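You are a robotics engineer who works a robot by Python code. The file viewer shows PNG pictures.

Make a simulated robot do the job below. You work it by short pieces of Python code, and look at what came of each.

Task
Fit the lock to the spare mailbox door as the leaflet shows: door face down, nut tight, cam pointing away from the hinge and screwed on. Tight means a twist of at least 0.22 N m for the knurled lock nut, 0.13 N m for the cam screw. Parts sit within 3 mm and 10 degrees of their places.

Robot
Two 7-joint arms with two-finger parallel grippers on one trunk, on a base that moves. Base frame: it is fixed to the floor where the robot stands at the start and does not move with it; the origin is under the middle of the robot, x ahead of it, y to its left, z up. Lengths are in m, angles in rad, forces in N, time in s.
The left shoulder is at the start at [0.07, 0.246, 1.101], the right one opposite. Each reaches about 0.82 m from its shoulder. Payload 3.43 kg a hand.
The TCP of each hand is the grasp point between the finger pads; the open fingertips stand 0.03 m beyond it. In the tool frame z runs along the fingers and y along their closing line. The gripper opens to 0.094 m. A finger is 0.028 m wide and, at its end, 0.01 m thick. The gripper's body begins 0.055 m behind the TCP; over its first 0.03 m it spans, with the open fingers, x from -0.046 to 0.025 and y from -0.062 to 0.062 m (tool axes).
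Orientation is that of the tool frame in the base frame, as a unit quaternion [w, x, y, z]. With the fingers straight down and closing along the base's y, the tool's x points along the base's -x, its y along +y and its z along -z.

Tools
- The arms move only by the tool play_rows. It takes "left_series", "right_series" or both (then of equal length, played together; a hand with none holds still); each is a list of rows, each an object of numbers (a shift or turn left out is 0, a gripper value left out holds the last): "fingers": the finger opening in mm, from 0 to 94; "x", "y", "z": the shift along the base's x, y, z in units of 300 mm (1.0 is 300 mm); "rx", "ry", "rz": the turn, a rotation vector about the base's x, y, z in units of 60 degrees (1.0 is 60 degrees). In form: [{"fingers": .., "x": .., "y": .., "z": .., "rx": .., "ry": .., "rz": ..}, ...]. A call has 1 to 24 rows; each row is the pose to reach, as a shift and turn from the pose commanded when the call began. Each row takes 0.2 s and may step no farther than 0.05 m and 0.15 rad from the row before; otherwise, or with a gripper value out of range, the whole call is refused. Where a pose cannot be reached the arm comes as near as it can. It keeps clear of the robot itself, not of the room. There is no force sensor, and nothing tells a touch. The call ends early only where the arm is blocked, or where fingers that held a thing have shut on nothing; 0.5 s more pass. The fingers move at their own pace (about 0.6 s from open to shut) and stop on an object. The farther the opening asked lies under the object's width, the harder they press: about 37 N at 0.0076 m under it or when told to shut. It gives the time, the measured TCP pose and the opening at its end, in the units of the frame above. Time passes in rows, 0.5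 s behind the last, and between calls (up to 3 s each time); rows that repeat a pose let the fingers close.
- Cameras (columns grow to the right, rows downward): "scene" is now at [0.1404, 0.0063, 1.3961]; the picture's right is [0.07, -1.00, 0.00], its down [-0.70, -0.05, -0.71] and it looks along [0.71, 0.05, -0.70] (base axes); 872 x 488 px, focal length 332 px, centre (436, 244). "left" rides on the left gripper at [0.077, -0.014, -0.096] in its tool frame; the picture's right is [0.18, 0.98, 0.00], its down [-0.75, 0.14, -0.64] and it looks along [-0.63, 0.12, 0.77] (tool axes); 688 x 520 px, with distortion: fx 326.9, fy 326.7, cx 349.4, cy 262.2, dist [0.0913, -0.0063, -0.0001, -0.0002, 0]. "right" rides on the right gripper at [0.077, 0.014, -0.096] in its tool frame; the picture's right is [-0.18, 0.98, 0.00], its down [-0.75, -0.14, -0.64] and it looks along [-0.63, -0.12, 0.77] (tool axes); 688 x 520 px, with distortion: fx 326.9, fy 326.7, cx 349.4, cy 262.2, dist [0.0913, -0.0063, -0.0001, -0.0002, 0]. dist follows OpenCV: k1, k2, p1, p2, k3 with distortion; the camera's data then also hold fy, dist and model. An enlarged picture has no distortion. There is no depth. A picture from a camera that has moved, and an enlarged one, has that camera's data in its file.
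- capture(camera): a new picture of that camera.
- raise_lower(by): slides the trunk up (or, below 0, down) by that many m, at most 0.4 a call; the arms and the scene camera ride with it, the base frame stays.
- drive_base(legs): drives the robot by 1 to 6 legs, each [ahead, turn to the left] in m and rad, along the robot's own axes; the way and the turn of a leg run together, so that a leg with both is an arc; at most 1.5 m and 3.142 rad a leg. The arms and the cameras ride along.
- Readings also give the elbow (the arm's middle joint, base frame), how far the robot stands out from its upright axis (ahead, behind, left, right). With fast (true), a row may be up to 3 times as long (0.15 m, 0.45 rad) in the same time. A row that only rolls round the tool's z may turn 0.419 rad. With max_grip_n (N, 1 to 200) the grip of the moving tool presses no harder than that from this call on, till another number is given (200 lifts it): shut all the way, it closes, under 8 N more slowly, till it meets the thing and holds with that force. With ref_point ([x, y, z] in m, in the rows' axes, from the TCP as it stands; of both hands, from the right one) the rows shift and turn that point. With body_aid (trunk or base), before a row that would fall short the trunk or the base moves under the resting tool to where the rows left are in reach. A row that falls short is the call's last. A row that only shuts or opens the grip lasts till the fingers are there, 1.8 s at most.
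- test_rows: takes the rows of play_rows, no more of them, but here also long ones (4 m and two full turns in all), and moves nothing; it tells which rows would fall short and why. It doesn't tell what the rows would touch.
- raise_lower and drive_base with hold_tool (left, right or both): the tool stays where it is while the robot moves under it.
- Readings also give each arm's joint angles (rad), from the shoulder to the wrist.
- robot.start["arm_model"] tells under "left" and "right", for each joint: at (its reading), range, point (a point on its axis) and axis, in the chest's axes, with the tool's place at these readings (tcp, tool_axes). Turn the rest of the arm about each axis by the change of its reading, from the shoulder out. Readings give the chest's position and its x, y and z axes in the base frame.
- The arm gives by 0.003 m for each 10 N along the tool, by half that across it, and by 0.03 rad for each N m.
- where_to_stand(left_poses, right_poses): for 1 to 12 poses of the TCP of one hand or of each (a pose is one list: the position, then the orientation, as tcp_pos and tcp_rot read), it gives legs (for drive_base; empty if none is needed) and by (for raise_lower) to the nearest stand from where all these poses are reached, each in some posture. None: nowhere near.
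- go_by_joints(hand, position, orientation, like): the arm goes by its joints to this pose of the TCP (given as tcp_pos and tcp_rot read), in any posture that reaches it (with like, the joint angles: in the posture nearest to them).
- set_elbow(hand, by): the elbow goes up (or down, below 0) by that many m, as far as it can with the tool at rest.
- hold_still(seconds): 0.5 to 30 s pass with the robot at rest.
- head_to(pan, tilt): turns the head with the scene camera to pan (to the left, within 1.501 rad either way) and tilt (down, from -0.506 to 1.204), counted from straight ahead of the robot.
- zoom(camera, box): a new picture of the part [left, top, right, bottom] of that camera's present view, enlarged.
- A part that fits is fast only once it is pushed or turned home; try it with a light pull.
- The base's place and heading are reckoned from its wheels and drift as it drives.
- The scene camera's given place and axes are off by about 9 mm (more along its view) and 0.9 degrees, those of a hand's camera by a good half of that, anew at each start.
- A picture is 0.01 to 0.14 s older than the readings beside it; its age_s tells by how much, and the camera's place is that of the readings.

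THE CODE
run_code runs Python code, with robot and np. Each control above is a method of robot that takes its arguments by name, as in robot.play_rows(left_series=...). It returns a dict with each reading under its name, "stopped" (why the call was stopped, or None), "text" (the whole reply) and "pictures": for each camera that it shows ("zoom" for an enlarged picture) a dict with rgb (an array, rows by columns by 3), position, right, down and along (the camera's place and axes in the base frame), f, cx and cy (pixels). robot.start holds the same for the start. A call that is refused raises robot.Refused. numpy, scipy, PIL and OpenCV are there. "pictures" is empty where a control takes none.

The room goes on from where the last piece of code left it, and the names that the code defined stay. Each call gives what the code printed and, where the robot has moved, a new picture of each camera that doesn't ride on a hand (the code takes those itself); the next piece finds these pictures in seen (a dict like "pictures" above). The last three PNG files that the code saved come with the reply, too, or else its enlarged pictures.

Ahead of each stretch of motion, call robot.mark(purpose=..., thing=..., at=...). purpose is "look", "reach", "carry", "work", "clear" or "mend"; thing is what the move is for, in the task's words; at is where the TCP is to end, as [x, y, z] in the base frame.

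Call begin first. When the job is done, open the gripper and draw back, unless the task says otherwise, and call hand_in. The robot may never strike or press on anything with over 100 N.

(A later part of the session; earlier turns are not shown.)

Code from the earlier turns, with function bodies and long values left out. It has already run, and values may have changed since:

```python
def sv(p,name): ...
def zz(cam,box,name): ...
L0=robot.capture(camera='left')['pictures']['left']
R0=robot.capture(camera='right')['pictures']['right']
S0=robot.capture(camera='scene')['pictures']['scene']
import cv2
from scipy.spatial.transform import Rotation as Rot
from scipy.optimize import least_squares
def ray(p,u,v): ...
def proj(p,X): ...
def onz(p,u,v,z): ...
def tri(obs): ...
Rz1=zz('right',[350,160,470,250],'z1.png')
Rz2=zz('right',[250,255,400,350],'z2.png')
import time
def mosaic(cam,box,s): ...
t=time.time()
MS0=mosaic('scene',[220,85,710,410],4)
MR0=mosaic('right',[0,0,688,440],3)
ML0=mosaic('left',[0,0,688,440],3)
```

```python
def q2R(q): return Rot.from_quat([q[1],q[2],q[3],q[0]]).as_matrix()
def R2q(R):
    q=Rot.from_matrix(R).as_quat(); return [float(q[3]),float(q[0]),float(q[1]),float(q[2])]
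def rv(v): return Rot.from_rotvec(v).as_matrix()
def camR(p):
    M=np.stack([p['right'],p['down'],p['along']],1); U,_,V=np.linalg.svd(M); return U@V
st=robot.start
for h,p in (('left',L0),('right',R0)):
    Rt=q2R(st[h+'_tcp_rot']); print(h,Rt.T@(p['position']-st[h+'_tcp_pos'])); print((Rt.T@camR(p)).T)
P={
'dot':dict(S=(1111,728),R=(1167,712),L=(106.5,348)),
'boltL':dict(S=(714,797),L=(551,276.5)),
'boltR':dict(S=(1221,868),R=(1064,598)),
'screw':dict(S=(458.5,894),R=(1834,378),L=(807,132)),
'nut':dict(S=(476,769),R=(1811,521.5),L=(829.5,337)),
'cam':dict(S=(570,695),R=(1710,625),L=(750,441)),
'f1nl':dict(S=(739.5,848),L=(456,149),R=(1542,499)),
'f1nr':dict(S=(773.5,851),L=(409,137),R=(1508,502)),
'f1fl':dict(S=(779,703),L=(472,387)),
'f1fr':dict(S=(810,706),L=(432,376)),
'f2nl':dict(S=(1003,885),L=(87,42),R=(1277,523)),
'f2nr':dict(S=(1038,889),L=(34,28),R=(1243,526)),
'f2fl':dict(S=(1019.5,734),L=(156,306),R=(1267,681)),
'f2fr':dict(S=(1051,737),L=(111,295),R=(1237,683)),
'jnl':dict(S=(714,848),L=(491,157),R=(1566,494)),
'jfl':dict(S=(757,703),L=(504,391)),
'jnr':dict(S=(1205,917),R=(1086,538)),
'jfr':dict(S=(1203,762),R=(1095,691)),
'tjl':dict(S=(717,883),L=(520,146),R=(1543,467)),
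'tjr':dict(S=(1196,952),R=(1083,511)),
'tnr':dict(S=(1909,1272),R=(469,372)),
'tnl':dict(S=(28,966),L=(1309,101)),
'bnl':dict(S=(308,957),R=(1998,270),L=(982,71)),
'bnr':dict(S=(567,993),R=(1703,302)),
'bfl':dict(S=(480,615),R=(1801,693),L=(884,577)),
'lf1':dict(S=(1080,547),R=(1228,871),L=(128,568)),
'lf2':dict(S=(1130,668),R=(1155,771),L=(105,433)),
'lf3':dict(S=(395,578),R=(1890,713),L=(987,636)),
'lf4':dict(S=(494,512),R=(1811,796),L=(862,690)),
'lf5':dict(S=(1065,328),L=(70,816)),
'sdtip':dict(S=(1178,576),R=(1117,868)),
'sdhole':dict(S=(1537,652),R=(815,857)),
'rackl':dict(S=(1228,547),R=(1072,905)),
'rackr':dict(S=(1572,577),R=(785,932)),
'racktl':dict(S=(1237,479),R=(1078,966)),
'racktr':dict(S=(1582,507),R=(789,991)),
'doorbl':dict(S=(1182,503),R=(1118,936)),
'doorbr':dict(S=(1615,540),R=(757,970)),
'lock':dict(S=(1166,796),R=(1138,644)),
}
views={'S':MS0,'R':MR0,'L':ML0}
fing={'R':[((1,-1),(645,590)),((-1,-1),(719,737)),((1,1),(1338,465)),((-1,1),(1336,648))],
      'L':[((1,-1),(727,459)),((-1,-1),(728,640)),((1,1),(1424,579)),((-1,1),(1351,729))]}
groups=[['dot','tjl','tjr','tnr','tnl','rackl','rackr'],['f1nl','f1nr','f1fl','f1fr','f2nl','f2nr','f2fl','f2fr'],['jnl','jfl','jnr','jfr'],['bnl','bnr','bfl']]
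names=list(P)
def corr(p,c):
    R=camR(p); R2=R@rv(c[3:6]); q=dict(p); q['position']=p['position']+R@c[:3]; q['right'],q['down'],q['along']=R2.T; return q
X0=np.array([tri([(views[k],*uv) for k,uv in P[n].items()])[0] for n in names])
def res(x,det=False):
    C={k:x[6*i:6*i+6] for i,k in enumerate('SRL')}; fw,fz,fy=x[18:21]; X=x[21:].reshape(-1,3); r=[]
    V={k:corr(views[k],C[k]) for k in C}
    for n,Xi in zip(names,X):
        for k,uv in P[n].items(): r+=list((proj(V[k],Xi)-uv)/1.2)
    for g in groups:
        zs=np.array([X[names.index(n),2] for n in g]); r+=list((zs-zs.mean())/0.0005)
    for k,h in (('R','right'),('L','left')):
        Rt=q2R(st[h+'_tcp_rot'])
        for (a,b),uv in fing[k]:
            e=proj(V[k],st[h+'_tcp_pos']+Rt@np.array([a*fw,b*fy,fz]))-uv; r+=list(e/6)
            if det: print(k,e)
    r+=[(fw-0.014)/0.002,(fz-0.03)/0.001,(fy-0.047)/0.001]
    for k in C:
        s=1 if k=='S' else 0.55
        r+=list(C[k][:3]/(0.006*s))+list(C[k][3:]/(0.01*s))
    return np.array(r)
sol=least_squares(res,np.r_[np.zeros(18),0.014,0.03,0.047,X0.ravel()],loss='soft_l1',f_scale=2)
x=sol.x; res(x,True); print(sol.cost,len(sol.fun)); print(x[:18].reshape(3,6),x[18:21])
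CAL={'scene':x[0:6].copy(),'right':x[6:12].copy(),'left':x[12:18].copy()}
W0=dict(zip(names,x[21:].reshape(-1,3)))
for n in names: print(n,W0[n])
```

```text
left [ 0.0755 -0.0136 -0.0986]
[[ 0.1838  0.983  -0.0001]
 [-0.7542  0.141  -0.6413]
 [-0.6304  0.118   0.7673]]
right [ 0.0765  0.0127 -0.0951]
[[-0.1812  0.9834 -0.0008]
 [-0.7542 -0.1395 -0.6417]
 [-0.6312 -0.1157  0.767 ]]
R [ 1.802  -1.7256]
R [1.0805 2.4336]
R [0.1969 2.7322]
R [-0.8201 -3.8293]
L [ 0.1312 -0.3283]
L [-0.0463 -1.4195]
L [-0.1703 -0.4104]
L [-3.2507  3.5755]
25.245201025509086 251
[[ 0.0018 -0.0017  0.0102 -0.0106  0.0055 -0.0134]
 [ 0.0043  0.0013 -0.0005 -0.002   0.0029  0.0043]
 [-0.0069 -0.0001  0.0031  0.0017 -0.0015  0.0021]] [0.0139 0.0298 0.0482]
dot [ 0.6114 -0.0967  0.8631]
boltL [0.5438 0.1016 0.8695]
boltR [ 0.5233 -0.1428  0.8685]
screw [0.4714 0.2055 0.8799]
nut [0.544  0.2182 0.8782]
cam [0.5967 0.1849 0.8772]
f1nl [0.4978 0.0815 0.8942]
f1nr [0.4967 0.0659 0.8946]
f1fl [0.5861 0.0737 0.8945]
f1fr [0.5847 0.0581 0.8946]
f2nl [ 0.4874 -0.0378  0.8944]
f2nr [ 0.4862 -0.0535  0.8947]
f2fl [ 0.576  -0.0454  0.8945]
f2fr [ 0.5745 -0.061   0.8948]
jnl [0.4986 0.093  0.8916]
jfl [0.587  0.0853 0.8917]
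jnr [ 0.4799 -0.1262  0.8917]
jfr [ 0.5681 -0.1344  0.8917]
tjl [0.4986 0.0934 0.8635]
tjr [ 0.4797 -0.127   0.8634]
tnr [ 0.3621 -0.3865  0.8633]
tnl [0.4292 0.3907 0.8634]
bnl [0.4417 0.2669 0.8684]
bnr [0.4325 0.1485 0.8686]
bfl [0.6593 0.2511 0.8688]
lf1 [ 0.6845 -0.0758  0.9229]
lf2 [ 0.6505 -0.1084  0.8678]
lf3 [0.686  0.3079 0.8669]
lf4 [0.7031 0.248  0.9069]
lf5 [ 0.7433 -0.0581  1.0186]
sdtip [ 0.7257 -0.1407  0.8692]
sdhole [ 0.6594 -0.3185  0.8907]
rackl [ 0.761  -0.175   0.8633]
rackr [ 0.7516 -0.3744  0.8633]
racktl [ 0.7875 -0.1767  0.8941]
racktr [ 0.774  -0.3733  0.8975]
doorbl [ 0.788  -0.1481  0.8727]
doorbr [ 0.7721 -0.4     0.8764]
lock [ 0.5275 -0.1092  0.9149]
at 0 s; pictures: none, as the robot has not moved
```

```python
def C(p,cam=None): return corr(p,CAL[cam or p['cam']])
S=C(MS0); Rr=C(MR0); Ll=C(ML0)
def onplane(p,u,v,P0,n):
    o,d=ray(p,u,v); return o+d*((np.array(P0)-o)@n)/(d@n)
a,b=W0['doorbl'],W0['doorbr']; e=(a-b); e[2]=0; e/=np.linalg.norm(e); n=np.cross(e,[0,0,1]); print('door yaw',np.degrees(np.arctan2(n[1],n[0])))
for nm,uv in dict(bl=(1182,503),br=(1615,540),tl=(1227.5,294),t2=(1411,306),r2=(1678,417),hole=(1610,438),hl=(1591,438),hr=(1629,438),ht=(1612,425),hb=(1607,451)).items(): print(nm,onplane(S,*uv,a,n))
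print('back of table',onz(Ll,995,927,0.8634),onz(S,1632,510,0.8634))
# rectify leaflet
A=np.array([W0[k] for k in('lf1','lf2','lf3','lf4','lf5')]); c=A.mean(0); nl=np.linalg.svd(A-c)[2][2]; print(nl)
pts={k:onplane(S,*uv,c,nl) for k,uv in dict(tl=(869,453),tr=(1119.5,480),br=(1100,619),bl=(856,590),h=(1080,547),cam=(1117.5,551),TR=(1217,77),TL=(392,14)).items()}
d=lambda a,b:np.linalg.norm(pts[a]-pts[b])
print(d('tl','tr'),d('bl','br'),d('tl','bl'),d('tr','br'),np.linalg.norm((pts['tr']+pts['br'])/2-pts['h']),d('h','cam'),pts['TR'],pts['TL'])
def ortho(p,cen,z,half,res=0.0001,yaw=0):
    n=int(2*half/res); g=(np.arange(n)-n/2)*res
    U,V=np.meshgrid(g,g); ex=np.array([np.cos(yaw),np.sin(yaw),0]); ey=np.array([-np.sin(yaw),np.cos(yaw),0])
    X=np.array([cen[0],cen[1],z])-V.reshape(-1,1)*ex-U.reshape(-1,1)*ey
    uv=proj(p,X).astype(np.float32)
    return cv2.remap(np.asarray(p['rgb'],np.uint8),uv[:,0].reshape(n,n),uv[:,1].reshape(n,n),cv2.INTER_CUBIC)
zd1=zz('scene',[505,145,650,235],'z1.png')
zd2=zz('right',[250,280,365,366],'z2.png')
```

```text
door yaw -3.612132355340392
bl [ 0.788  -0.1481  0.8728]
br [ 0.7721 -0.3998  0.8767]
tl [ 0.7882 -0.1459  1.0165]
t2 [ 0.7822 -0.2404  1.0184]
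r2 [ 0.7723 -0.3974  0.9651]
hole [ 0.7741 -0.3688  0.9476]
hl [ 0.7747 -0.3591  0.9465]
hr [ 0.7735 -0.3785  0.9488]
ht [ 0.7742 -0.3665  0.9562]
hb [ 0.774  -0.3707  0.9388]
back of table [0.9174 0.3504 0.8634] [ 0.8183 -0.4301  0.8634]
[-0.8602  0.0742  0.5045]
0.13242824526732472 0.13283395429296238 0.07529245848095001 0.07530473559281088 0.015627461581185678 0.019748019436019688 [ 0.8003 -0.1198  1.1256] [0.8357 0.2965 1.1248]
at 0 s; pictures: z1.png, z2.png
```

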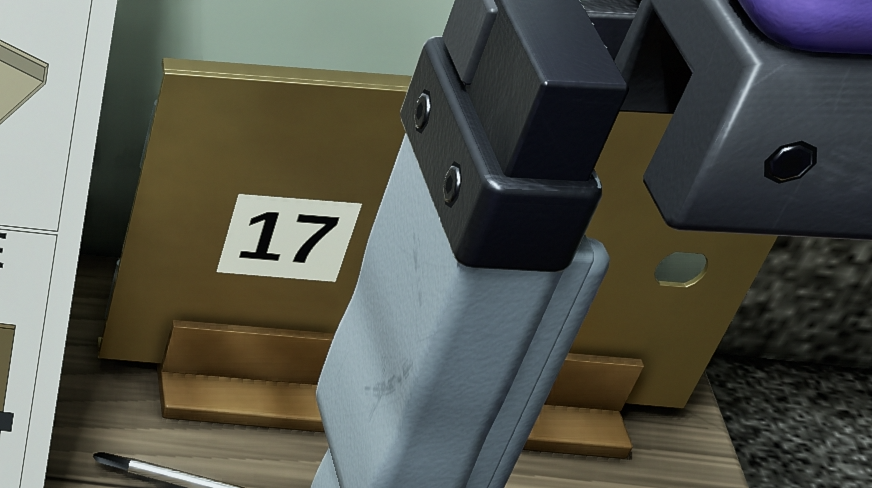

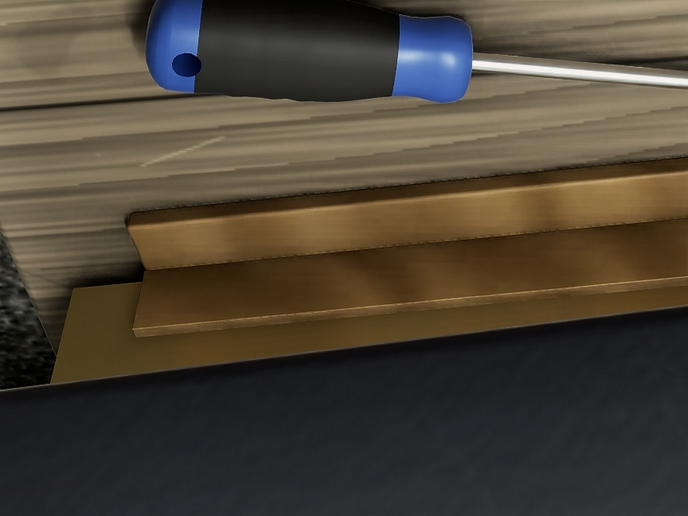

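```python
AM=st['arm_model']
def fk(h,q,full=False):
    m=AM[h]; R=np.eye(3); t=np.zeros(3); pts=[]; axs=[]
    for i in range(7):
        a=np.array(m['axis'][i]); a/=np.linalg.norm(a); p=np.array(m['point'][i])
        pts.append(R@p+t); axs.append(R@a)
        Ri=rv(a*(q[i]-m['at'][i])); t=R@(p-Ri@p)+t; R=R@Ri
    Rt=np.array(m['tool_axes']).T; U,_,V=np.linalg.svd(Rt)
    out=(R@np.array(m['tcp'])+t,R@U@V)
    return out+(np.array(pts),np.array(axs)) if full else out
def Rz(d): return rv([0,0,np.radians(d)])
def Ry(d): return rv([0,np.radians(d),0])
def Rx(d): return rv([np.radians(d),0,0])
RD=np.diag([-1.,1,-1])
def row(p0,R0_,p,R,f=None):
    d=(np.array(p)-p0)/0.3; r=Rot.from_matrix(R@R0_.T).as_rotvec()/np.radians(60)
    o=dict(x=float(d[0]),y=float(d[1]),z=float(d[2]),rx=float(r[0]),ry=float(r[1]),rz=float(r[2]))
    if f is not None: o['fingers']=float(f)
    return o
# gripper body extents
Rt=q2R(st['right_tcp_rot']); pt=np.array(st['right_tcp_pos'])
for uv in [(255,1083),(1683,908)]: print('rail',Rt.T@(onz(Rr,*uv,pt[2]+0.055)-pt))
for uv in [(1607,405),(1585,365)]: print('rail S',Rt.T@(onz(S,*uv,pt[2]+0.055)-pt))
for nm,yaw in (('A',-94),('B',86)):
    Rg=Rz(yaw)@RD; Rp=Rz(-4.9)@Ry(-85)@Rz(4)@Rg
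    g=[0.785,-0.274,1.03]+R2q(Rg); g2=[0.785,-0.274,1.08]+R2q(Rg); pl=[0.453,-0.008,0.905]+R2q(Rp)
    print(nm,robot.where_to_stand(right_poses=[g,g2])['text'])
    print(nm,robot.where_to_stand(right_poses=[pl])['text'])
    print(nm,robot.where_to_stand(right_poses=[g,g2,pl])['text'])
    r=robot.test_rows(right_series=[row(pt,Rt,[0.63,-0.274,1.08],Rg),row(pt,Rt,[0.63,-0.274,1.03],Rg),row(pt,Rt,[0.63,-0.274,1.08],Rg),row(pt,Rt,[0.453,-0.008,0.97],Rp),row(pt,Rt,pl[:3],Rp)])
    print(r['text'])
print('boots',onz(S,620,1250,0),onz(S,850,1285,0),'bin',onz(S,400,1232,0))
```

```text
rail [ 0.0221 -0.0495 -0.0549]
rail [ 0.0226  0.0482 -0.0551]
rail S [ 0.0233  0.0448 -0.0551]
rail S [ 0.0135  0.0449 -0.0551]
A legs: [[0.225, 0.0]]
by: 0.1
A legs: []
by: 0.0
A legs: [[0.225, 0.0]]
by: 0.1
right hand would fall short: row 4, 5 (row 4: joint 1, 7 at its end (1 is at the shoulder); short by 0.161 m and 0.785 rad; another posture of the arm reaches the last pose; with body_aid the robot looks for a place from which the rows are in reach)
B legs: [[0.225, 0.0]]
by: 0.1
B legs: []
by: 0.0
B legs: [[0.225, 0.0]]
by: 0.1
every row is in reach
boots [0.6286 0.2691 0.    ] [0.6137 0.0355 0.    ] bin [0.6282 0.4945 0.    ]
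at 0 s; pictures: scene
```

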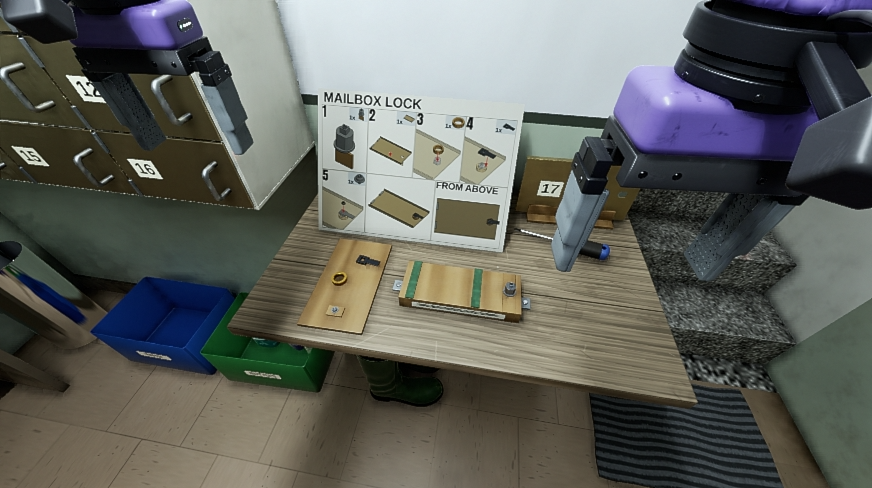

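```python
print('cabinet',tri([(S,155,498),(Ll,1200,700)]))
Rg=Rz(86)@RD; Rp=Rz(-4.9)@Ry(-85)@Rz(4)@Rg; Rm=Rz(-4.9)@Ry(-45)@Rz(4)@Rg
for dx,dz in [(0.13,0.05),(0.15,0.0),(0.15,0.05),(0.15,0.1),(0.15,0.15),(0.18,0.1),(0.18,0.15),(0.225,0.1)]:
    o=np.array([dx,0,dz])
    rows=[row(pt,Rt,np.array(p)-o,R) for p,R in [([0.785,-0.274,1.08],Rg),([0.785,-0.274,1.03],Rg),([0.785,-0.274,1.08],Rg),([0.58,-0.22,1.06],Rm),([0.453,-0.008,0.96],Rp),([0.453,-0.008,0.905],Rp),([0.42,-0.008,0.905],Rp)]]
    print(dx,dz,robot.test_rows(right_series=rows)['text'])
```

```text
cabinet (array([0.6512, 0.4033, 0.9476]), [0.0001, 0.0001])
0.13 0.05 right hand would fall short: row 5, 6, 7 (row 5: joint 4 at its end (1 is at the shoulder); short by 0.266 m and 0.768 rad; another posture of the arm reaches the last pose; with body_aid the robot looks for a place from which the rows are in reach)
0.15 0.0 right hand would fall short: row 4, 5, 6, 7 (row 4: joint 4 at its end (1 is at the shoulder); short by 0.003 m and 0.017 rad; the last pose is in reach with the trunk moved by 0.05 m; with body_aid the robot looks for a place from which the rows are in reach)
0.15 0.05 right hand would fall short: row 4, 5, 6, 7 (row 4: joint 4 at its end (1 is at the shoulder); short by 0.013 m and 0.052 rad; another posture of the arm reaches the last pose; with body_aid the robot looks for a place from which the rows are in reach)
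0.15 0.1 right hand would fall short: row 4, 5, 6, 7 (row 4: joint 4 at its end (1 is at the shoulder); short by 0.017 m and 0.052 rad; another posture of the arm reaches the last pose; with body_aid the robot looks for a place from which the rows are in reach)
0.15 0.15 right hand would fall short: row 4, 5, 6, 7 (row 4: joint 4 at its end (1 is at the shoulder); short by 0.013 m and 0.052 rad; another posture of the arm reaches the last pose; with body_aid the robot looks for a place from which the rows are in reach)
0.18 0.1 right hand would fall short: row 4, 5, 6, 7 (row 4: joint 4 at its end (1 is at the shoulder); short by 0.037 m and 0.14 rad; another posture of the arm reaches the last pose; with body_aid the robot looks for a place from which the rows are in reach)
0.18 0.15 right hand would fall short: row 4, 5, 6, 7 (row 4: joint 4 at its end (1 is at the shoulder); short by 0.035 m and 0.122 rad; another posture of the arm reaches the last pose; with body_aid the robot looks for a place from which the rows are in reach)
0.225 0.1 right hand would fall short: row 4, 5, 6, 7 (row 4: joint 4 at its end (1 is at the shoulder); short by 0.066 m and 0.244 rad; another posture of the arm reaches the last pose; with body_aid the robot looks for a place from which the rows are in reach)
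at 0 s; pictures: scene
```

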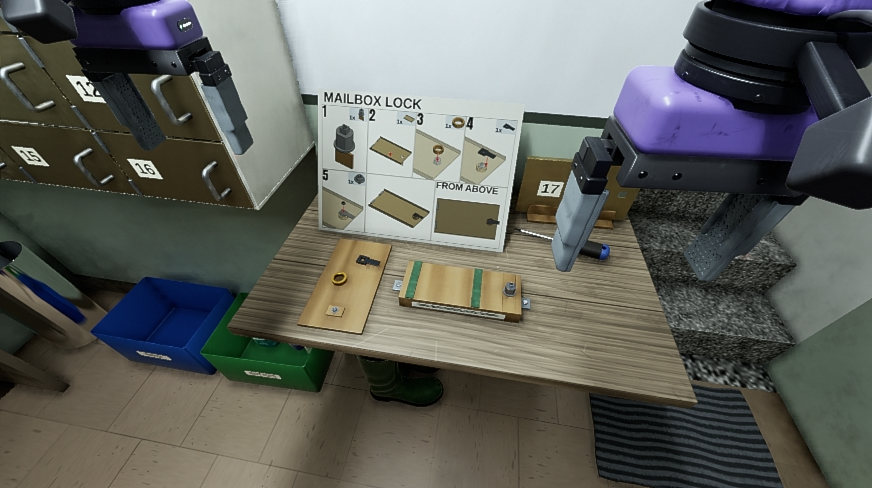

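```python
print('wall',onz(S,380,232,0.9476))
from scipy.spatial.transform import Slerp, RotationSpline
from scipy.interpolate import PchipInterpolator
cmd={'left':[np.array([0.4727,0.295,1.226]),RD.copy(),94.],'right':[np.array([0.3326,-0.134,1.2267]),RD.copy(),94.]}
LOG=[]; last=st
def ang(Ra,Rb): return np.linalg.norm(Rot.from_matrix(Ra@Rb.T).as_rotvec())
def plan(h,wps,vs=0.04,ws=0.13,nmin=2,start=None):
    """wps: list of (p,R,f); smooth, eased list of poses"""
    c=start or cmd[h]; ps=[c[0]];Rs=[c[1]];fs=[c[2]]
    for w in wps:
        ps.append(np.array(w[0],float) if w[0] is not None else ps[-1]); Rs.append(w[1] if w[1] is not None else Rs[-1]); fs.append(w[2] if len(w)>2 and w[2] is not None else fs[-1])
    T=np.r_[0,np.cumsum([max(np.linalg.norm(ps[i+1]-ps[i])/vs,ang(Rs[i+1],Rs[i])/ws,0.3) for i in range(len(wps))])]
    ip=PchipInterpolator(T,np.array(ps)); ir=PchipInterpolator(T,np.array([Rot.from_matrix(R@Rs[0].T).as_rotvec() for R in Rs]))
    n=max(nmin,int(np.ceil(T[-1])))
    while True:
        w=np.minimum(1,np.minimum((np.arange(n)+1)/2.5,(n-np.arange(n))/3.5)); s=np.cumsum(w)/w.sum()*T[-1]; s=np.minimum(s,T[-1])
        out=[(ip(t),rv(ir(t))@Rs[0],float(np.interp(t,T,fs))) for t in s]
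        pr=[(ps[0],Rs[0])]+out
        if all(np.linalg.norm(pr[i+1][0]-pr[i][0])<=min(0.049,vs*1.2) and ang(pr[i+1][1],pr[i][1])<=min(0.148,ws*1.2) for i in range(n)): return out
        n+=1
def rows_of(h,poses):
    c=cmd[h]; out=[]; f=c[2]
    for p,R,ff in poses:
        out.append(row(c[0],c[1],p,R,ff if (ff is not None and abs(ff-f)>1e-6) else None)); f=ff if ff is not None else f
    return out
def fkw(h,r):
    p,R=fk(h,r[h+'_joint angles']); A=np.array(r['chest axes']).T; U,_,V=np.linalg.svd(A); A=U@V
    return np.array(r['chest position'])+A@p,A@R
def report(r,hs):
    for h in hs:
        pf,Rf=fkw(h,r); Rm=q2R(r[h+'_tcp_rot'])
        print(h,'t',r['time_s'],'cmd',cmd[h][0],'read-cmd mm',np.round((np.array(r[h+'_tcp_pos'])-cmd[h][0])*1e3,1),'fk-cmd',np.round((pf-cmd[h][0])*1e3,1),'rot mrad',np.round(Rot.from_matrix(Rm@cmd[h][1].T).as_rotvec()*1e3,1),np.round(Rot.from_matrix(Rf@cmd[h][1].T).as_rotvec()*1e3,1),'gap',r[h+'_finger_gap'],'q',r[h+'_joint angles'])
    if r['stopped']: print('STOPPED',r['stopped'])
def play(test=False,quiet=False,**kw):
    global last
    hs=[h for h in('left','right') if h in kw]; P_={h:list(kw.pop(h)) for h in hs}; n=max(len(v) for v in P_.values())
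    for h in hs: P_[h]+= [P_[h][-1]]*(n-len(P_[h]))
    if test:
        idx=np.unique(np.linspace(0,n-1,min(n,24)).round().astype(int))
        t=robot.test_rows(**{h+'_series':rows_of(h,[P_[h][i] for i in idx]) for h in hs})['text']; print(n,'rows:',t); return t
    for i in range(0,n,24):
        r=robot.play_rows(**{h+'_series':rows_of(h,P_[h][i:i+24]) for h in hs},**kw)
        for h in hs:
            e=P_[h][i:i+24][-1]; fs=[x[2] for x in P_[h][i:i+24] if x[2] is not None]
            cmd[h]=[np.array(e[0]),e[1],fs[-1] if fs else cmd[h][2]]
        last=r; LOG.append(({h:[np.copy(v) for v in cmd[h]] for h in cmd},{k:v for k,v in r.items() if k!='pictures'}))
        if r['stopped']: print(r['text']); break
    if not quiet: report(r,hs)
    return r
Rg=Rz(86)@RD
pl=plan('right',[([0.625,-0.274,1.10],Rg,46)])
if 'every row' in play(test=True,right=pl):
    robot.mark(purpose='reach',thing='spare mailbox door',at=[0.785,-0.274,1.03])
    r=play(right=pl); print(r['text'])
    MR1=mosaic('right',[0,0,688,440],3); MS1=mosaic('scene',[220,85,710,410],4); ST1=r
    print({k:v for k,v in MR1.items() if k!='rgb'},{k:v for k,v in MS1.items() if k!='rgb'})
    sv(MR1,'a.png')
```

```text
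wall [0.9295 0.3788 0.9476]
13 rows: every row is in reach
right t 3.2 cmd [ 0.625 -0.274  1.1  ] read-cmd mm [ 0.3 -0.9  0.9] fk-cmd [-0.2 -1.5  1.5] rot mrad [ 4.5  6.9 -2.3] [ 3.8  4.8 -1.9] gap 0.0471 q [1.887, 0.531, 1.599, 0.897, -0.539, -2.423, -0.185]
time_s: 3.2
left_tcp_pos: [0.4724, 0.2945, 1.225]
left_tcp_rot: [0.001, 0.0, 1.0, 0.0]
left_finger_gap: 0.0939
left_joint angles: [2.96, 0.414, 0.309, 1.419, 0.232, -2.032, 0.897]
left_elbow: [0.1449, 0.3536, 1.3595]
right_tcp_pos: [0.6253, -0.2749, 1.1009]
right_tcp_rot: [-0.001, -0.681, 0.732, 0.004]
right_finger_gap: 0.0471
right_joint angles: [1.887, 0.531, 1.599, 0.897, -0.539, -2.423, -0.185]
right_elbow: [0.32, -0.3658, 1.187]
right joints allow a turn about the tool's z of: [4.014, -3.142]
trunk travel left (down, up): [-0.681, 0.159]
robot x, y, heading: [0.0026, 0.0016, 0.002]
stands out: [0.68, 0.272, 0.424, 0.43]
chest position: [-0.0001, -0.0007, 1.1014]
chest axes: [[1.0, 0.0, -0.0001], [0.0, 1.0, 0.0001], [0.0001, -0.0001, 1.0]]
head pan, tilt: [0.07, 0.782]
{'position': array([ 0.6053, -0.3493,  1.197 ]), 'right': array([-0.9675,  0.253 ,  0.0048]), 'down': array([0.1965, 0.7392, 0.6442]), 'along': array([ 0.1593,  0.6242, -0.7648]), 'f': 1003.5, 'cx': 1023.1546188793538, 'cy': 769.8204734548335, 'cam': 'right'} {'position': array([0.1404, 0.0062, 1.3961]), 'right': array([ 0.0694, -0.9976, -0.0001]), 'down': array([-0.7033, -0.0488, -0.7092]), 'along': array([ 0.7075,  0.0493, -0.705 ]), 'f': 1328.5, 'cx': 864.0, 'cy': 636.0, 'cam': 'scene'}
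at 3 s; pictures: scene
```

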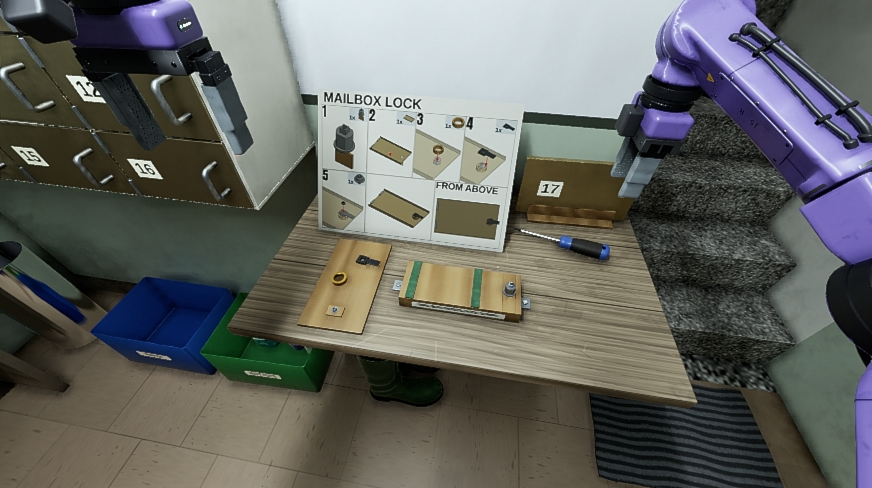

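View /workdir/runs/start0/a.png

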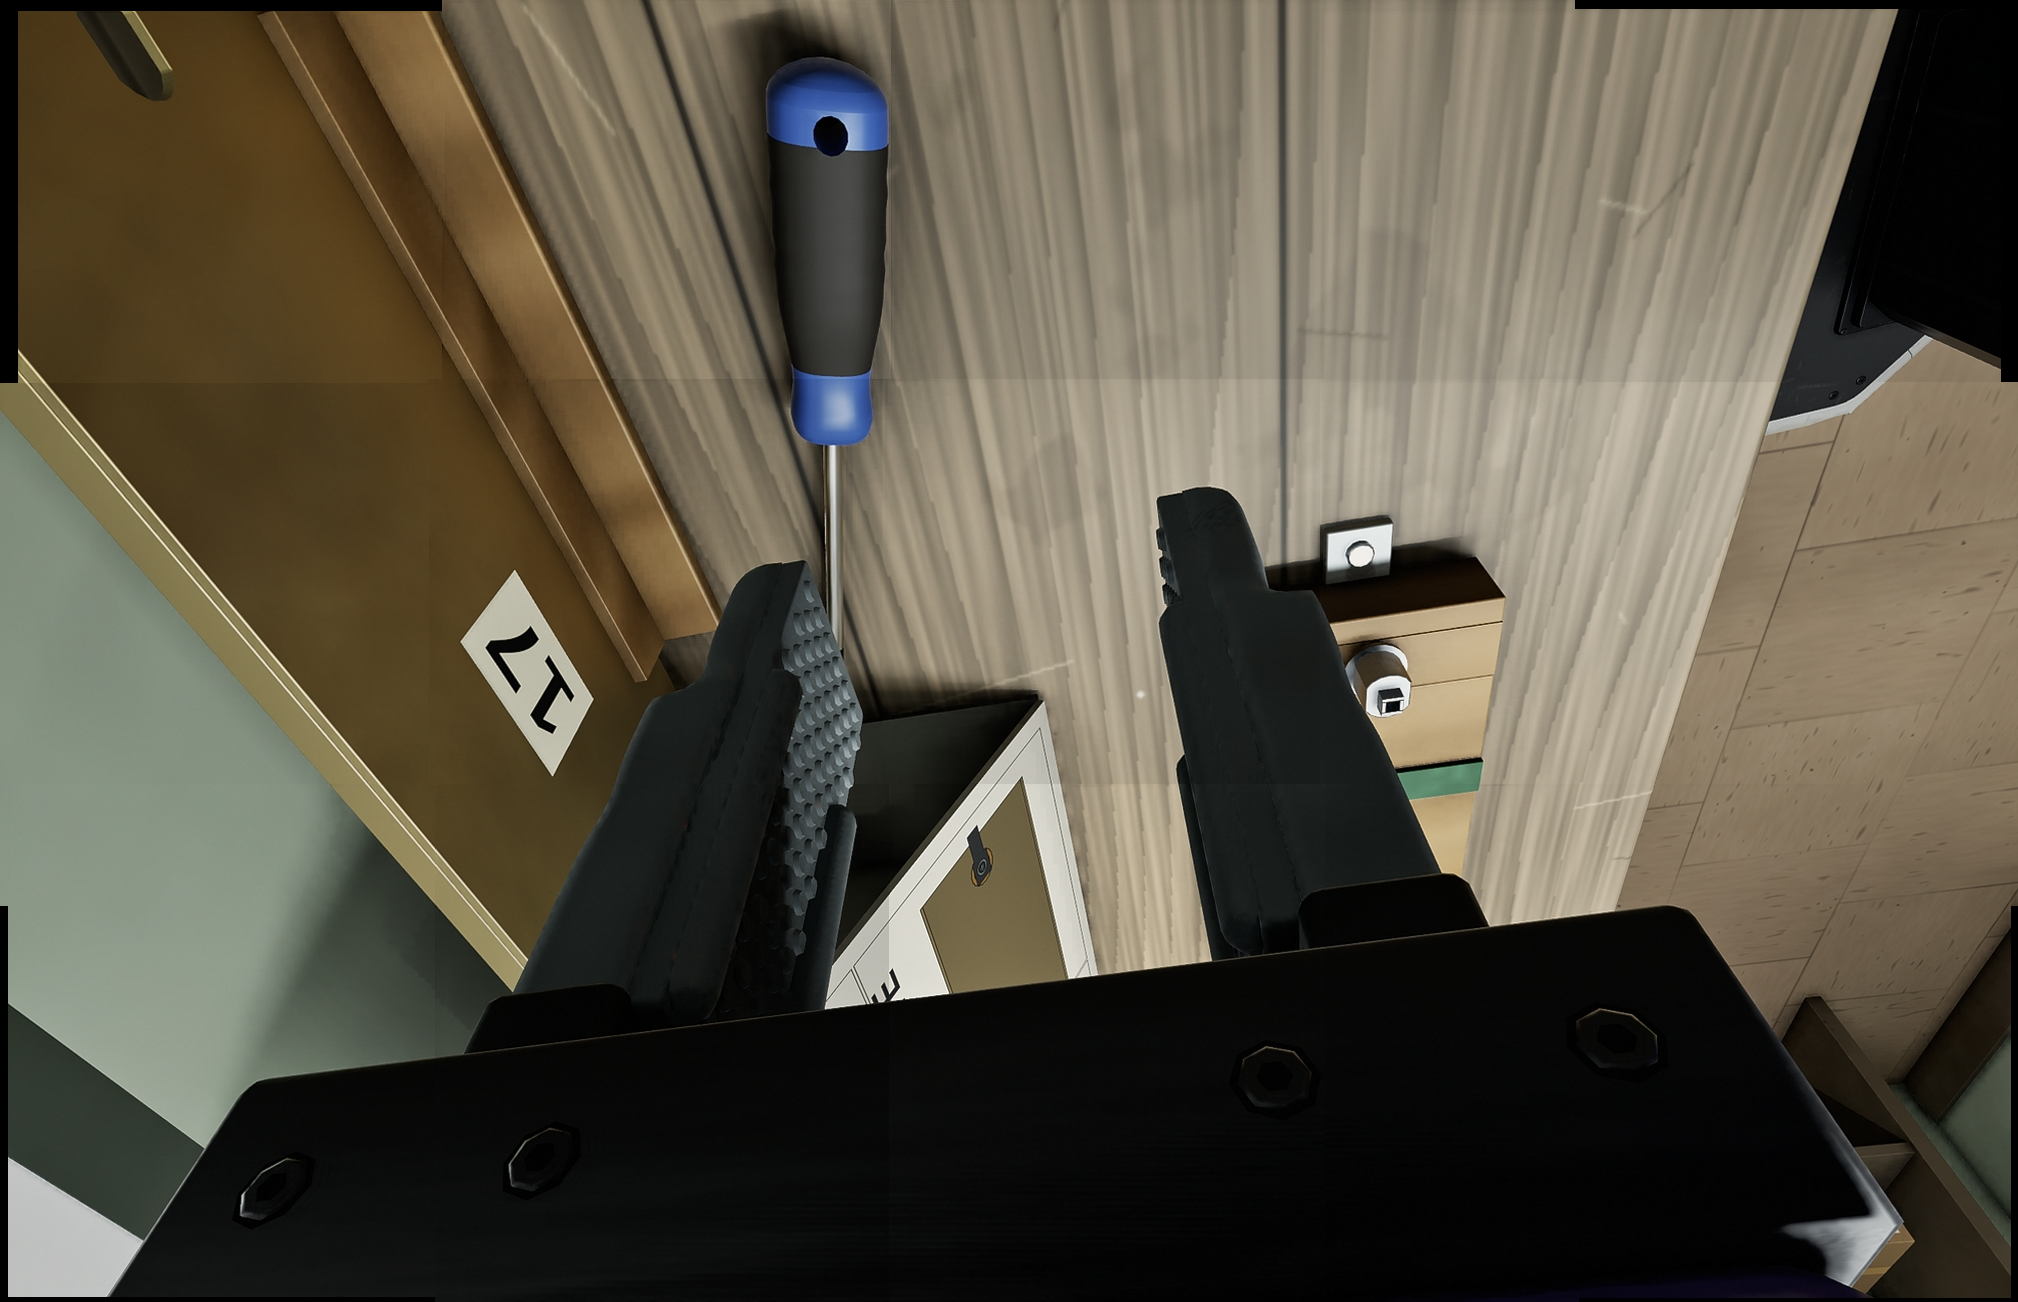

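```python
def zoom(cam,box):
    p=dict(robot.zoom(camera=cam,box=[int(round(v)) for v in box])['pictures']['zoom']); p['cam']=cam; return p
def zoom_at(cam,X,s=6,fix=None):
    c=dict(robot.capture(camera=cam)['pictures'][cam]); c['cam']=cam
    u,v=proj((fix or C)(c),X); W,H=(872,488) if cam=='scene' else (688,520)
    w,h=W/s,H/s; x=np.clip(u-w/2,0,W-w); y=np.clip(v-h/2,0,H-h)
    return zoom(cam,[x,y,x+w,y+h])
def crop(p,box,k=1):
    x0,y0,x1,y1=[int(round(v)) for v in box]; M=np.array([[k,0,-k*x0],[0,k,-k*y0]],float)
    q=dict(p); q['rgb']=cv2.warpAffine(np.asarray(p['rgb'],np.uint8),M,(int((x1-x0)*k),int((y1-y0)*k)),flags=cv2.INTER_CUBIC if k>=1 else cv2.INTER_AREA)
    q['f']=p['f']*k; q['cx']=(p['cx']-x0)*k; q['cy']=(p['cy']-y0)*k; return q
ZS1d=zoom('scene',[505,150,650,232]); sv(ZS1d,'z1.png')
ZR1l=zoom_at('right',W0['lock']); sv(ZR1l,'z2.png')
print(proj(C(MR1),[W0[k] for k in('dot','boltR','jnr','tjr','lock','lf1','lf2','sdhole')]))
```

```text
[[1146.0085  698.3458]
 [1362.2251  557.9555]
 [1507.4705  602.0437]
 [1479.6     560.8925]
 [1389.4413  707.3039]
 [ 987.3315  869.612 ]
 [1047.662   703.0235]
 [ 824.6568  136.1178]]
at 3 s; pictures: z1.png, z2.png
```

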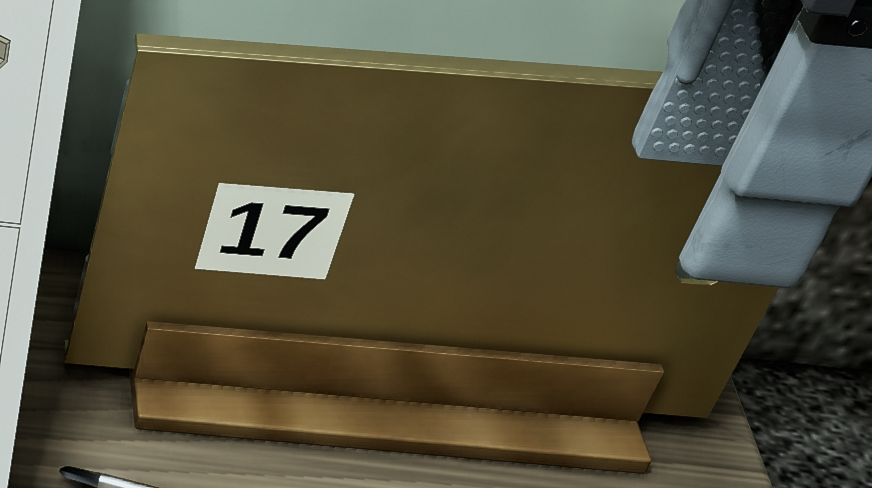

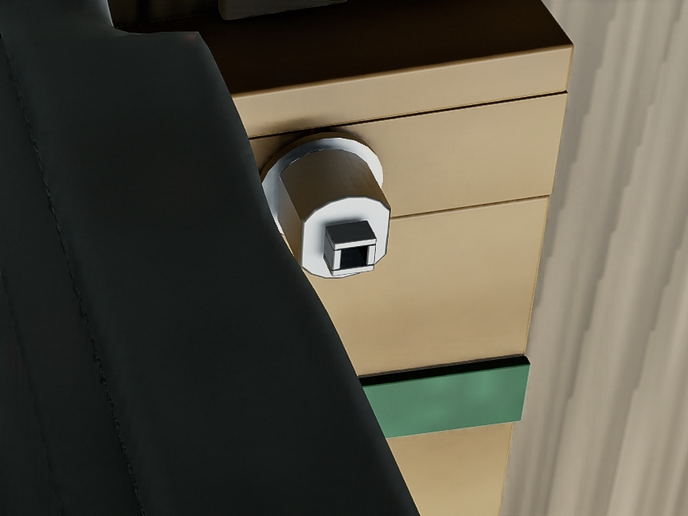

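```python
VW={}; OBS=[]; FOBS=[]; EPO={0:np.zeros(3)}; W=dict(W0); VC={}
def addview(name,p,ep=0,cam=None):
    VW[name]=dict(position=np.array(p['position'],float),R=camR(p),cam=cam or p['cam'],ep=ep); EPO.setdefault(ep,np.zeros(3)); p['view']=name
def obs(view,p,sig=1.2,**pts):
    p['view']=view
    for n,(u,v) in pts.items():
        OBS[:]=[o for o in OBS if not(o[0]==view and o[1]==n)]
        OBS.append((view,n,np.array([(u-p['cx'])/p['f'],(v-p['cy'])/p['f']]),sig/p['f']))
addview('S0',MS0);addview('R0',MR0);addview('L0',ML0);addview('R1',MR1)
for n,d_ in P.items():
    for k,uv in d_.items(): obs(k+'0',views[k],**{n:uv})
obs('R1',MR1,dot=(1140.5,694),boltR=(1360.5,555),jnr=(1504.5,597),tjr=(1476,558),lf1=(982,866),lf2=(1044,701),sdhole=(830.5,136),f2nr=(1482,761),f2nl=(1478,790),n_tl=(552,776),n_tr=(460,641),n_br=(515,570),n_bl=(594,699),racktl=(647,680))
obs('S0',ZS1d,n_tl=(219,183),n_tr=(354,193.5),n_br=(326,279),n_bl=(194.5,268),doorbl=(65,363),doorbr=(709,417),rackl=(137,427),rackr=(647,472),racktl=(147,327),racktr=(663,371))
obs('R1',ZR1l,lock=(353.5,257))
obs('R0',Rz1,lock=(214.5,346.5))
obs('R0',Rz2,doorbl=(597,322),doorbr=(56,374),racktl=(539,365),racktr=(102,406),sdtip=(596,220))
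# nominal mounts
def mount(h):
    s=1 if h=='right' else -1
    M=np.array([[-0.1822*s,0.9833,0],[-0.7540,-0.1397*s,-0.6418],[-0.6311,-0.1169*s,0.7669]]).T; U,_,V=np.linalg.svd(M)
    return np.array([0.0768,0.0142*s,-0.096]),U@V
for k,h in (('R','right'),('L','left')):
    for (a,b),(u,v) in fing[k]: FOBS.append((h,a,b,0.094,np.array([(u-MR0['cx'])/MR0['f'],(v-MR0['cy'])/MR0['f']])))
for (a,b),(u,v) in [((1,-1),(806,561)),((-1,-1),(863,714)),((1,1),(1157,497))]: FOBS.append(('right',a,b,0.0471,np.array([(u-MR0['cx'])/MR0['f'],(v-MR0['cy'])/MR0['f']])))
FP=np.array([0.014,0.03,0.001])
def vpose(v,cal,ep,vc):
    p=v['position']+v['R']@cal[:3]; R=v['R']@rv(cal[3:]); 
    p=p+vc[:3]; R=rv(vc[3:])@R; E=rv([0,0,ep[2]])
    return E@p+np.array([ep[0],ep[1],0]),E@R
def BA(verbose=True):
    global FP
    vn=list(VW); eps=[e for e in EPO if e!=0]
    cnt={}
    for o in OBS: cnt[o[1]]=cnt.get(o[1],0)+1
    pn=[n for n in cnt if cnt[n]>=2]; O=[o for o in OBS if o[1] in pn]
    for n in pn:
        if n not in W:
            A=np.zeros((3,3));b=np.zeros(3)
            for o in O:
                if o[1]==n:
                    v=VW[o[0]]; p,R=vpose(v,CAL[v['cam']],EPO[v['ep']],VC.get(o[0],np.zeros(6))); d=R@np.r_[o[2],1]; d/=np.linalg.norm(d); M=np.eye(3)-np.outer(d,d); A+=M;b+=M@p
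            W[n]=np.linalg.solve(A,b)
    cams=['scene','right','left']
    x0=np.r_[np.concatenate([CAL[c] for c in cams]),FP,np.concatenate([EPO[e] for e in eps]) if eps else [],np.concatenate([VC.get(v,np.zeros(6)) for v in vn]),np.concatenate([W[n] for n in pn])]
    iv=np.array([vn.index(o[0]) for o in O]); ip=np.array([pn.index(o[1]) for o in O]); uv=np.array([o[2] for o in O]); sg=np.array([o[3] for o in O])
    def un(x):
        cal=dict(zip(cams,x[:18].reshape(3,6))); fp=x[18:21]; k=21
        ep={0:np.zeros(3)}; ep.update(zip(eps,x[k:k+3*len(eps)].reshape(-1,3))); k+=3*len(eps)
        vc=dict(zip(vn,x[k:k+6*len(vn)].reshape(-1,6))); k+=6*len(vn)
        return cal,fp,ep,vc,x[k:].reshape(-1,3)
    MT={h:mount(h) for h in('left','right')}
    def res(x):
        cal,fp,ep,vc,X=un(x); PR=[vpose(VW[v],cal[VW[v]['cam']],ep[VW[v]['ep']],vc[v]) for v in vn]
        Pp=np.array([a for a,b in PR]); RR=np.array([b for a,b in PR]); Y=np.einsum('nji,nj->ni',RR[iv],X[ip]-Pp[iv])
        r=[((Y[:,:2]/Y[:,2:]-uv)/sg[:,None]).ravel()]
        CM={h:(MT[h][0]+MT[h][1]@cal[h][:3],MT[h][1]@rv(cal[h][3:])) for h in MT}
        for h,a,b,g,o in FOBS:
            y=CM[h][1].T@(np.array([a*fp[0],b*(g/2+fp[2]),fp[1]])-CM[h][0]); r.append((y[:2]/y[2]-o)/0.003)
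        for g in groups:
            zs=np.array([X[pn.index(n),2] for n in g if n in pn]); r.append((zs-zs.mean())/0.0003)
        r.append((fp-[0.014,0.03,0])/[0.001,0.001,0.001])
        for c in cams:
            s=1 if c=='scene' else 0.6; r+=[cal[c][:3]/(0.006*s),cal[c][3:]/(0.01*s)]
        for e in eps: r.append(ep[e]/0.02)
        for v in vn: r.append(vc[v]/np.array([0.0005]*3+[0.001]*3))
        return np.concatenate(r)
    s=least_squares(res,x0,loss='soft_l1',f_scale=2,x_scale=0.001,max_nfev=60)
    cal,FP,ep,vc,X=un(s.x); CAL.update(cal); EPO.update(ep); VC.update(vc); W.update(zip(pn,X))
    e=np.linalg.norm(s.fun[:2*len(O)].reshape(-1,2),axis=1)
    if verbose:
        print('cost',round(s.cost,1),'bad',[(O[i][0],O[i][1],round(e[i],1)) for i in np.where(e>2.5)[0]])
        for c in cams: print(c,CAL[c])
        print('FP',FP,'EPO',EPO)
        for v in vn[-8:]: print(v,np.round(VC[v]*1e3,1))
EP=0
def V(p):
    """picture with best-known pose"""
    if p.get('view') in VC: v=VW[p['view']]; pos,R=vpose(v,CAL[v['cam']],EPO[v['ep']],VC[p['view']])
    else: pos,R=vpose(dict(position=np.array(p['position'],float),R=camR(p)),CAL[p['cam']],EPO.get(p.get('ep',EP),np.zeros(3)),np.zeros(6))
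    q=dict(p); q['position']=pos; q['right'],q['down'],q['along']=R.T; return q
BA()
for n in ['dot','lock','f2nr','jnl','jnr','n_tl','n_tr','n_br','n_bl','doorbl','doorbr','racktl','racktr','rackl','rackr','sdtip','sdhole']: print(n,W[n])
A=np.array([W[k] for k in ['n_tl','n_tr','n_br','n_bl','doorbl','doorbr']]); c=A.mean(0); nd=np.linalg.svd(A-c)[2][2]; print(nd)
print(onplane(V(ZS1d),137,51,c,nd),onplane(V(ZS1d),650,88,c,nd),onplane(V(MR1),19,351,c,nd),onplane(V(MR1),526,960,c,nd))
print('base top',onz(V(MR1),1768,430,0.25),onz(V(MR1),1850,412,0.25),'column',onz(V(MR1),1868,312,0.25))
```

```text
cost 30.6 bad []
scene [ 0.0033 -0.0015  0.0101 -0.0094  0.0033 -0.0126]
right [ 0.0028  0.001   0.001  -0.0033  0.0049  0.005 ]
left [-0.0067  0.0024  0.0032  0.0022  0.0002  0.0036]
FP [0.0138 0.0298 0.001 ] EPO {0: array([0., 0., 0.])}
S0 [ 0.  -0.  -0.  -0.1  0.1  0.1]
R0 [-0.1  0.1  0.3  0.4 -0.2 -0.1]
L0 [-0.  -0.  -0.2  0.   0.2  0. ]
R1 [ 0.  -0.  -0.  -0.  -0.2  0. ]
dot [ 0.614  -0.0973  0.861 ]
lock [ 0.5278 -0.1094  0.915 ]
f2nr [ 0.488  -0.0538  0.8929]
jnl [0.5005 0.0932 0.8898]
jnr [ 0.4817 -0.1269  0.8898]
n_tl [ 0.7911 -0.1891  0.9613]
n_tr [ 0.789  -0.2391  0.9611]
n_br [ 0.7884 -0.2392  0.9218]
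n_bl [ 0.7909 -0.1889  0.9215]
doorbl [ 0.7961 -0.149   0.866 ]
doorbr [ 0.7767 -0.4014  0.8728]
racktl [ 0.7866 -0.1758  0.8943]
racktr [ 0.7784 -0.3758  0.8935]
rackl [ 0.7642 -0.1759  0.8612]
rackr [ 0.7546 -0.3753  0.8612]
sdtip [ 0.7278 -0.141   0.8677]
sdhole [ 0.6586 -0.3176  0.8921]
[-0.9972  0.0736 -0.0104]
[ 0.7941 -0.1481  1.0134] [ 0.781  -0.3244  1.0165] [ 0.7802 -0.3358  1.0189] [ 0.7927 -0.1662  1.0146]
base top [-0.0105  0.2043  0.25  ] [-0.0834  0.2056  0.25  ] column [-0.0751  0.1095  0.25  ]
at 3 s; pictures: none, as the robot has not moved
```

```python
OBS[:]=[o for o in OBS if o[1] not in('doorbl','doorbr')]
c=np.mean([W[k] for k in ['n_tl','n_tr','n_br','n_bl']],0)+[0.0003,0,0]; nd=Rz(-2.6)@[1,0,0]
for nm,p,uv in [('tl',ZS1d,(137,51)),('t',ZS1d,(650,88)),('bl',ZS1d,(65,363)),('br',ZS1d,(709,417)),('r',ZS1d,(777,288)),('t',MR1,(19,351)),('t',MR1,(526,960)),('bl',Rz2,(597,322)),('br',Rz2,(56,374)),('hole',MS0,(1610,438))]: print(nm,onplane(V(p),*uv,c,nd))
print('flange',onz(V(MR1),0,413,1.0145),onz(V(MR1),19,351,1.0145),onz(V(ZS1d),136,34,1.0145))
def drive(d):
    global last
    o=np.array(last['robot x, y, heading']); r=robot.drive_base(legs=[[d,0]]); n=np.array(r['robot x, y, heading']); E=rv([0,0,n[2]-o[2]])
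    for h in cmd: cmd[h][0]=E@(cmd[h][0]-[o[0],o[1],0])+[n[0],n[1],0]; cmd[h][1]=E@cmd[h][1]
    last=r; print(o,n,r['chest position']); report(r,['left','right']); return r
robot.mark(purpose='reach',thing='spare mailbox door',at=[0.793,-0.274,1.027])
r=drive(0.165); EP=1
MR2=mosaic('right',[0,0,688,350],3); MS2=mosaic('scene',[290,150,750,470],3)
sv(crop(MR2,[400,0,1700,1050]),'a.png')
```

```text
tl [ 0.7932 -0.1479  1.0139]
t [ 0.7851 -0.3265  1.0142]
bl [ 0.7931 -0.1483  0.8685]
br [ 0.7815 -0.4044  0.8691]
r [ 0.7816 -0.4035  0.9339]
t [ 0.7846 -0.3355  1.0144]
t [ 0.7923 -0.1666  1.015 ]
bl [ 0.7931 -0.1488  0.8684]
br [ 0.7815 -0.4042  0.8683]
hole [ 0.7829 -0.3736  0.9417]
flange [ 0.7973 -0.3277  1.0145] [ 0.7845 -0.3355  1.0145] [ 0.804  -0.1487  1.0145]
[0.0026 0.0016 0.002 ] [ 0.1695 -0.0001  0.004 ] [0.164, -0.0002, 1.1015]
left t 4.8 cmd [0.639  0.2942 1.226 ] read-cmd mm [-2.5  2.5  1.1] fk-cmd [-3.5  1.7  1.5] rot mrad [ 0. -6. -0.] [ 0.5 -4.5  0.6] gap 0.0939 q [2.96, 0.412, 0.309, 1.419, 0.232, -2.032, 0.897]
right t 4.8 cmd [ 0.7924 -0.2745  1.1   ] read-cmd mm [-2.4  2.6  3.5] fk-cmd [-3.2  2.1  3.6] rot mrad [ 4.2 -1.6 -1.5] [ 4.   1.1 -1.1] gap 0.0471 q [1.887, 0.531, 1.599, 0.901, -0.539, -2.421, -0.183]
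at 5 s; pictures: scene, a.png
```

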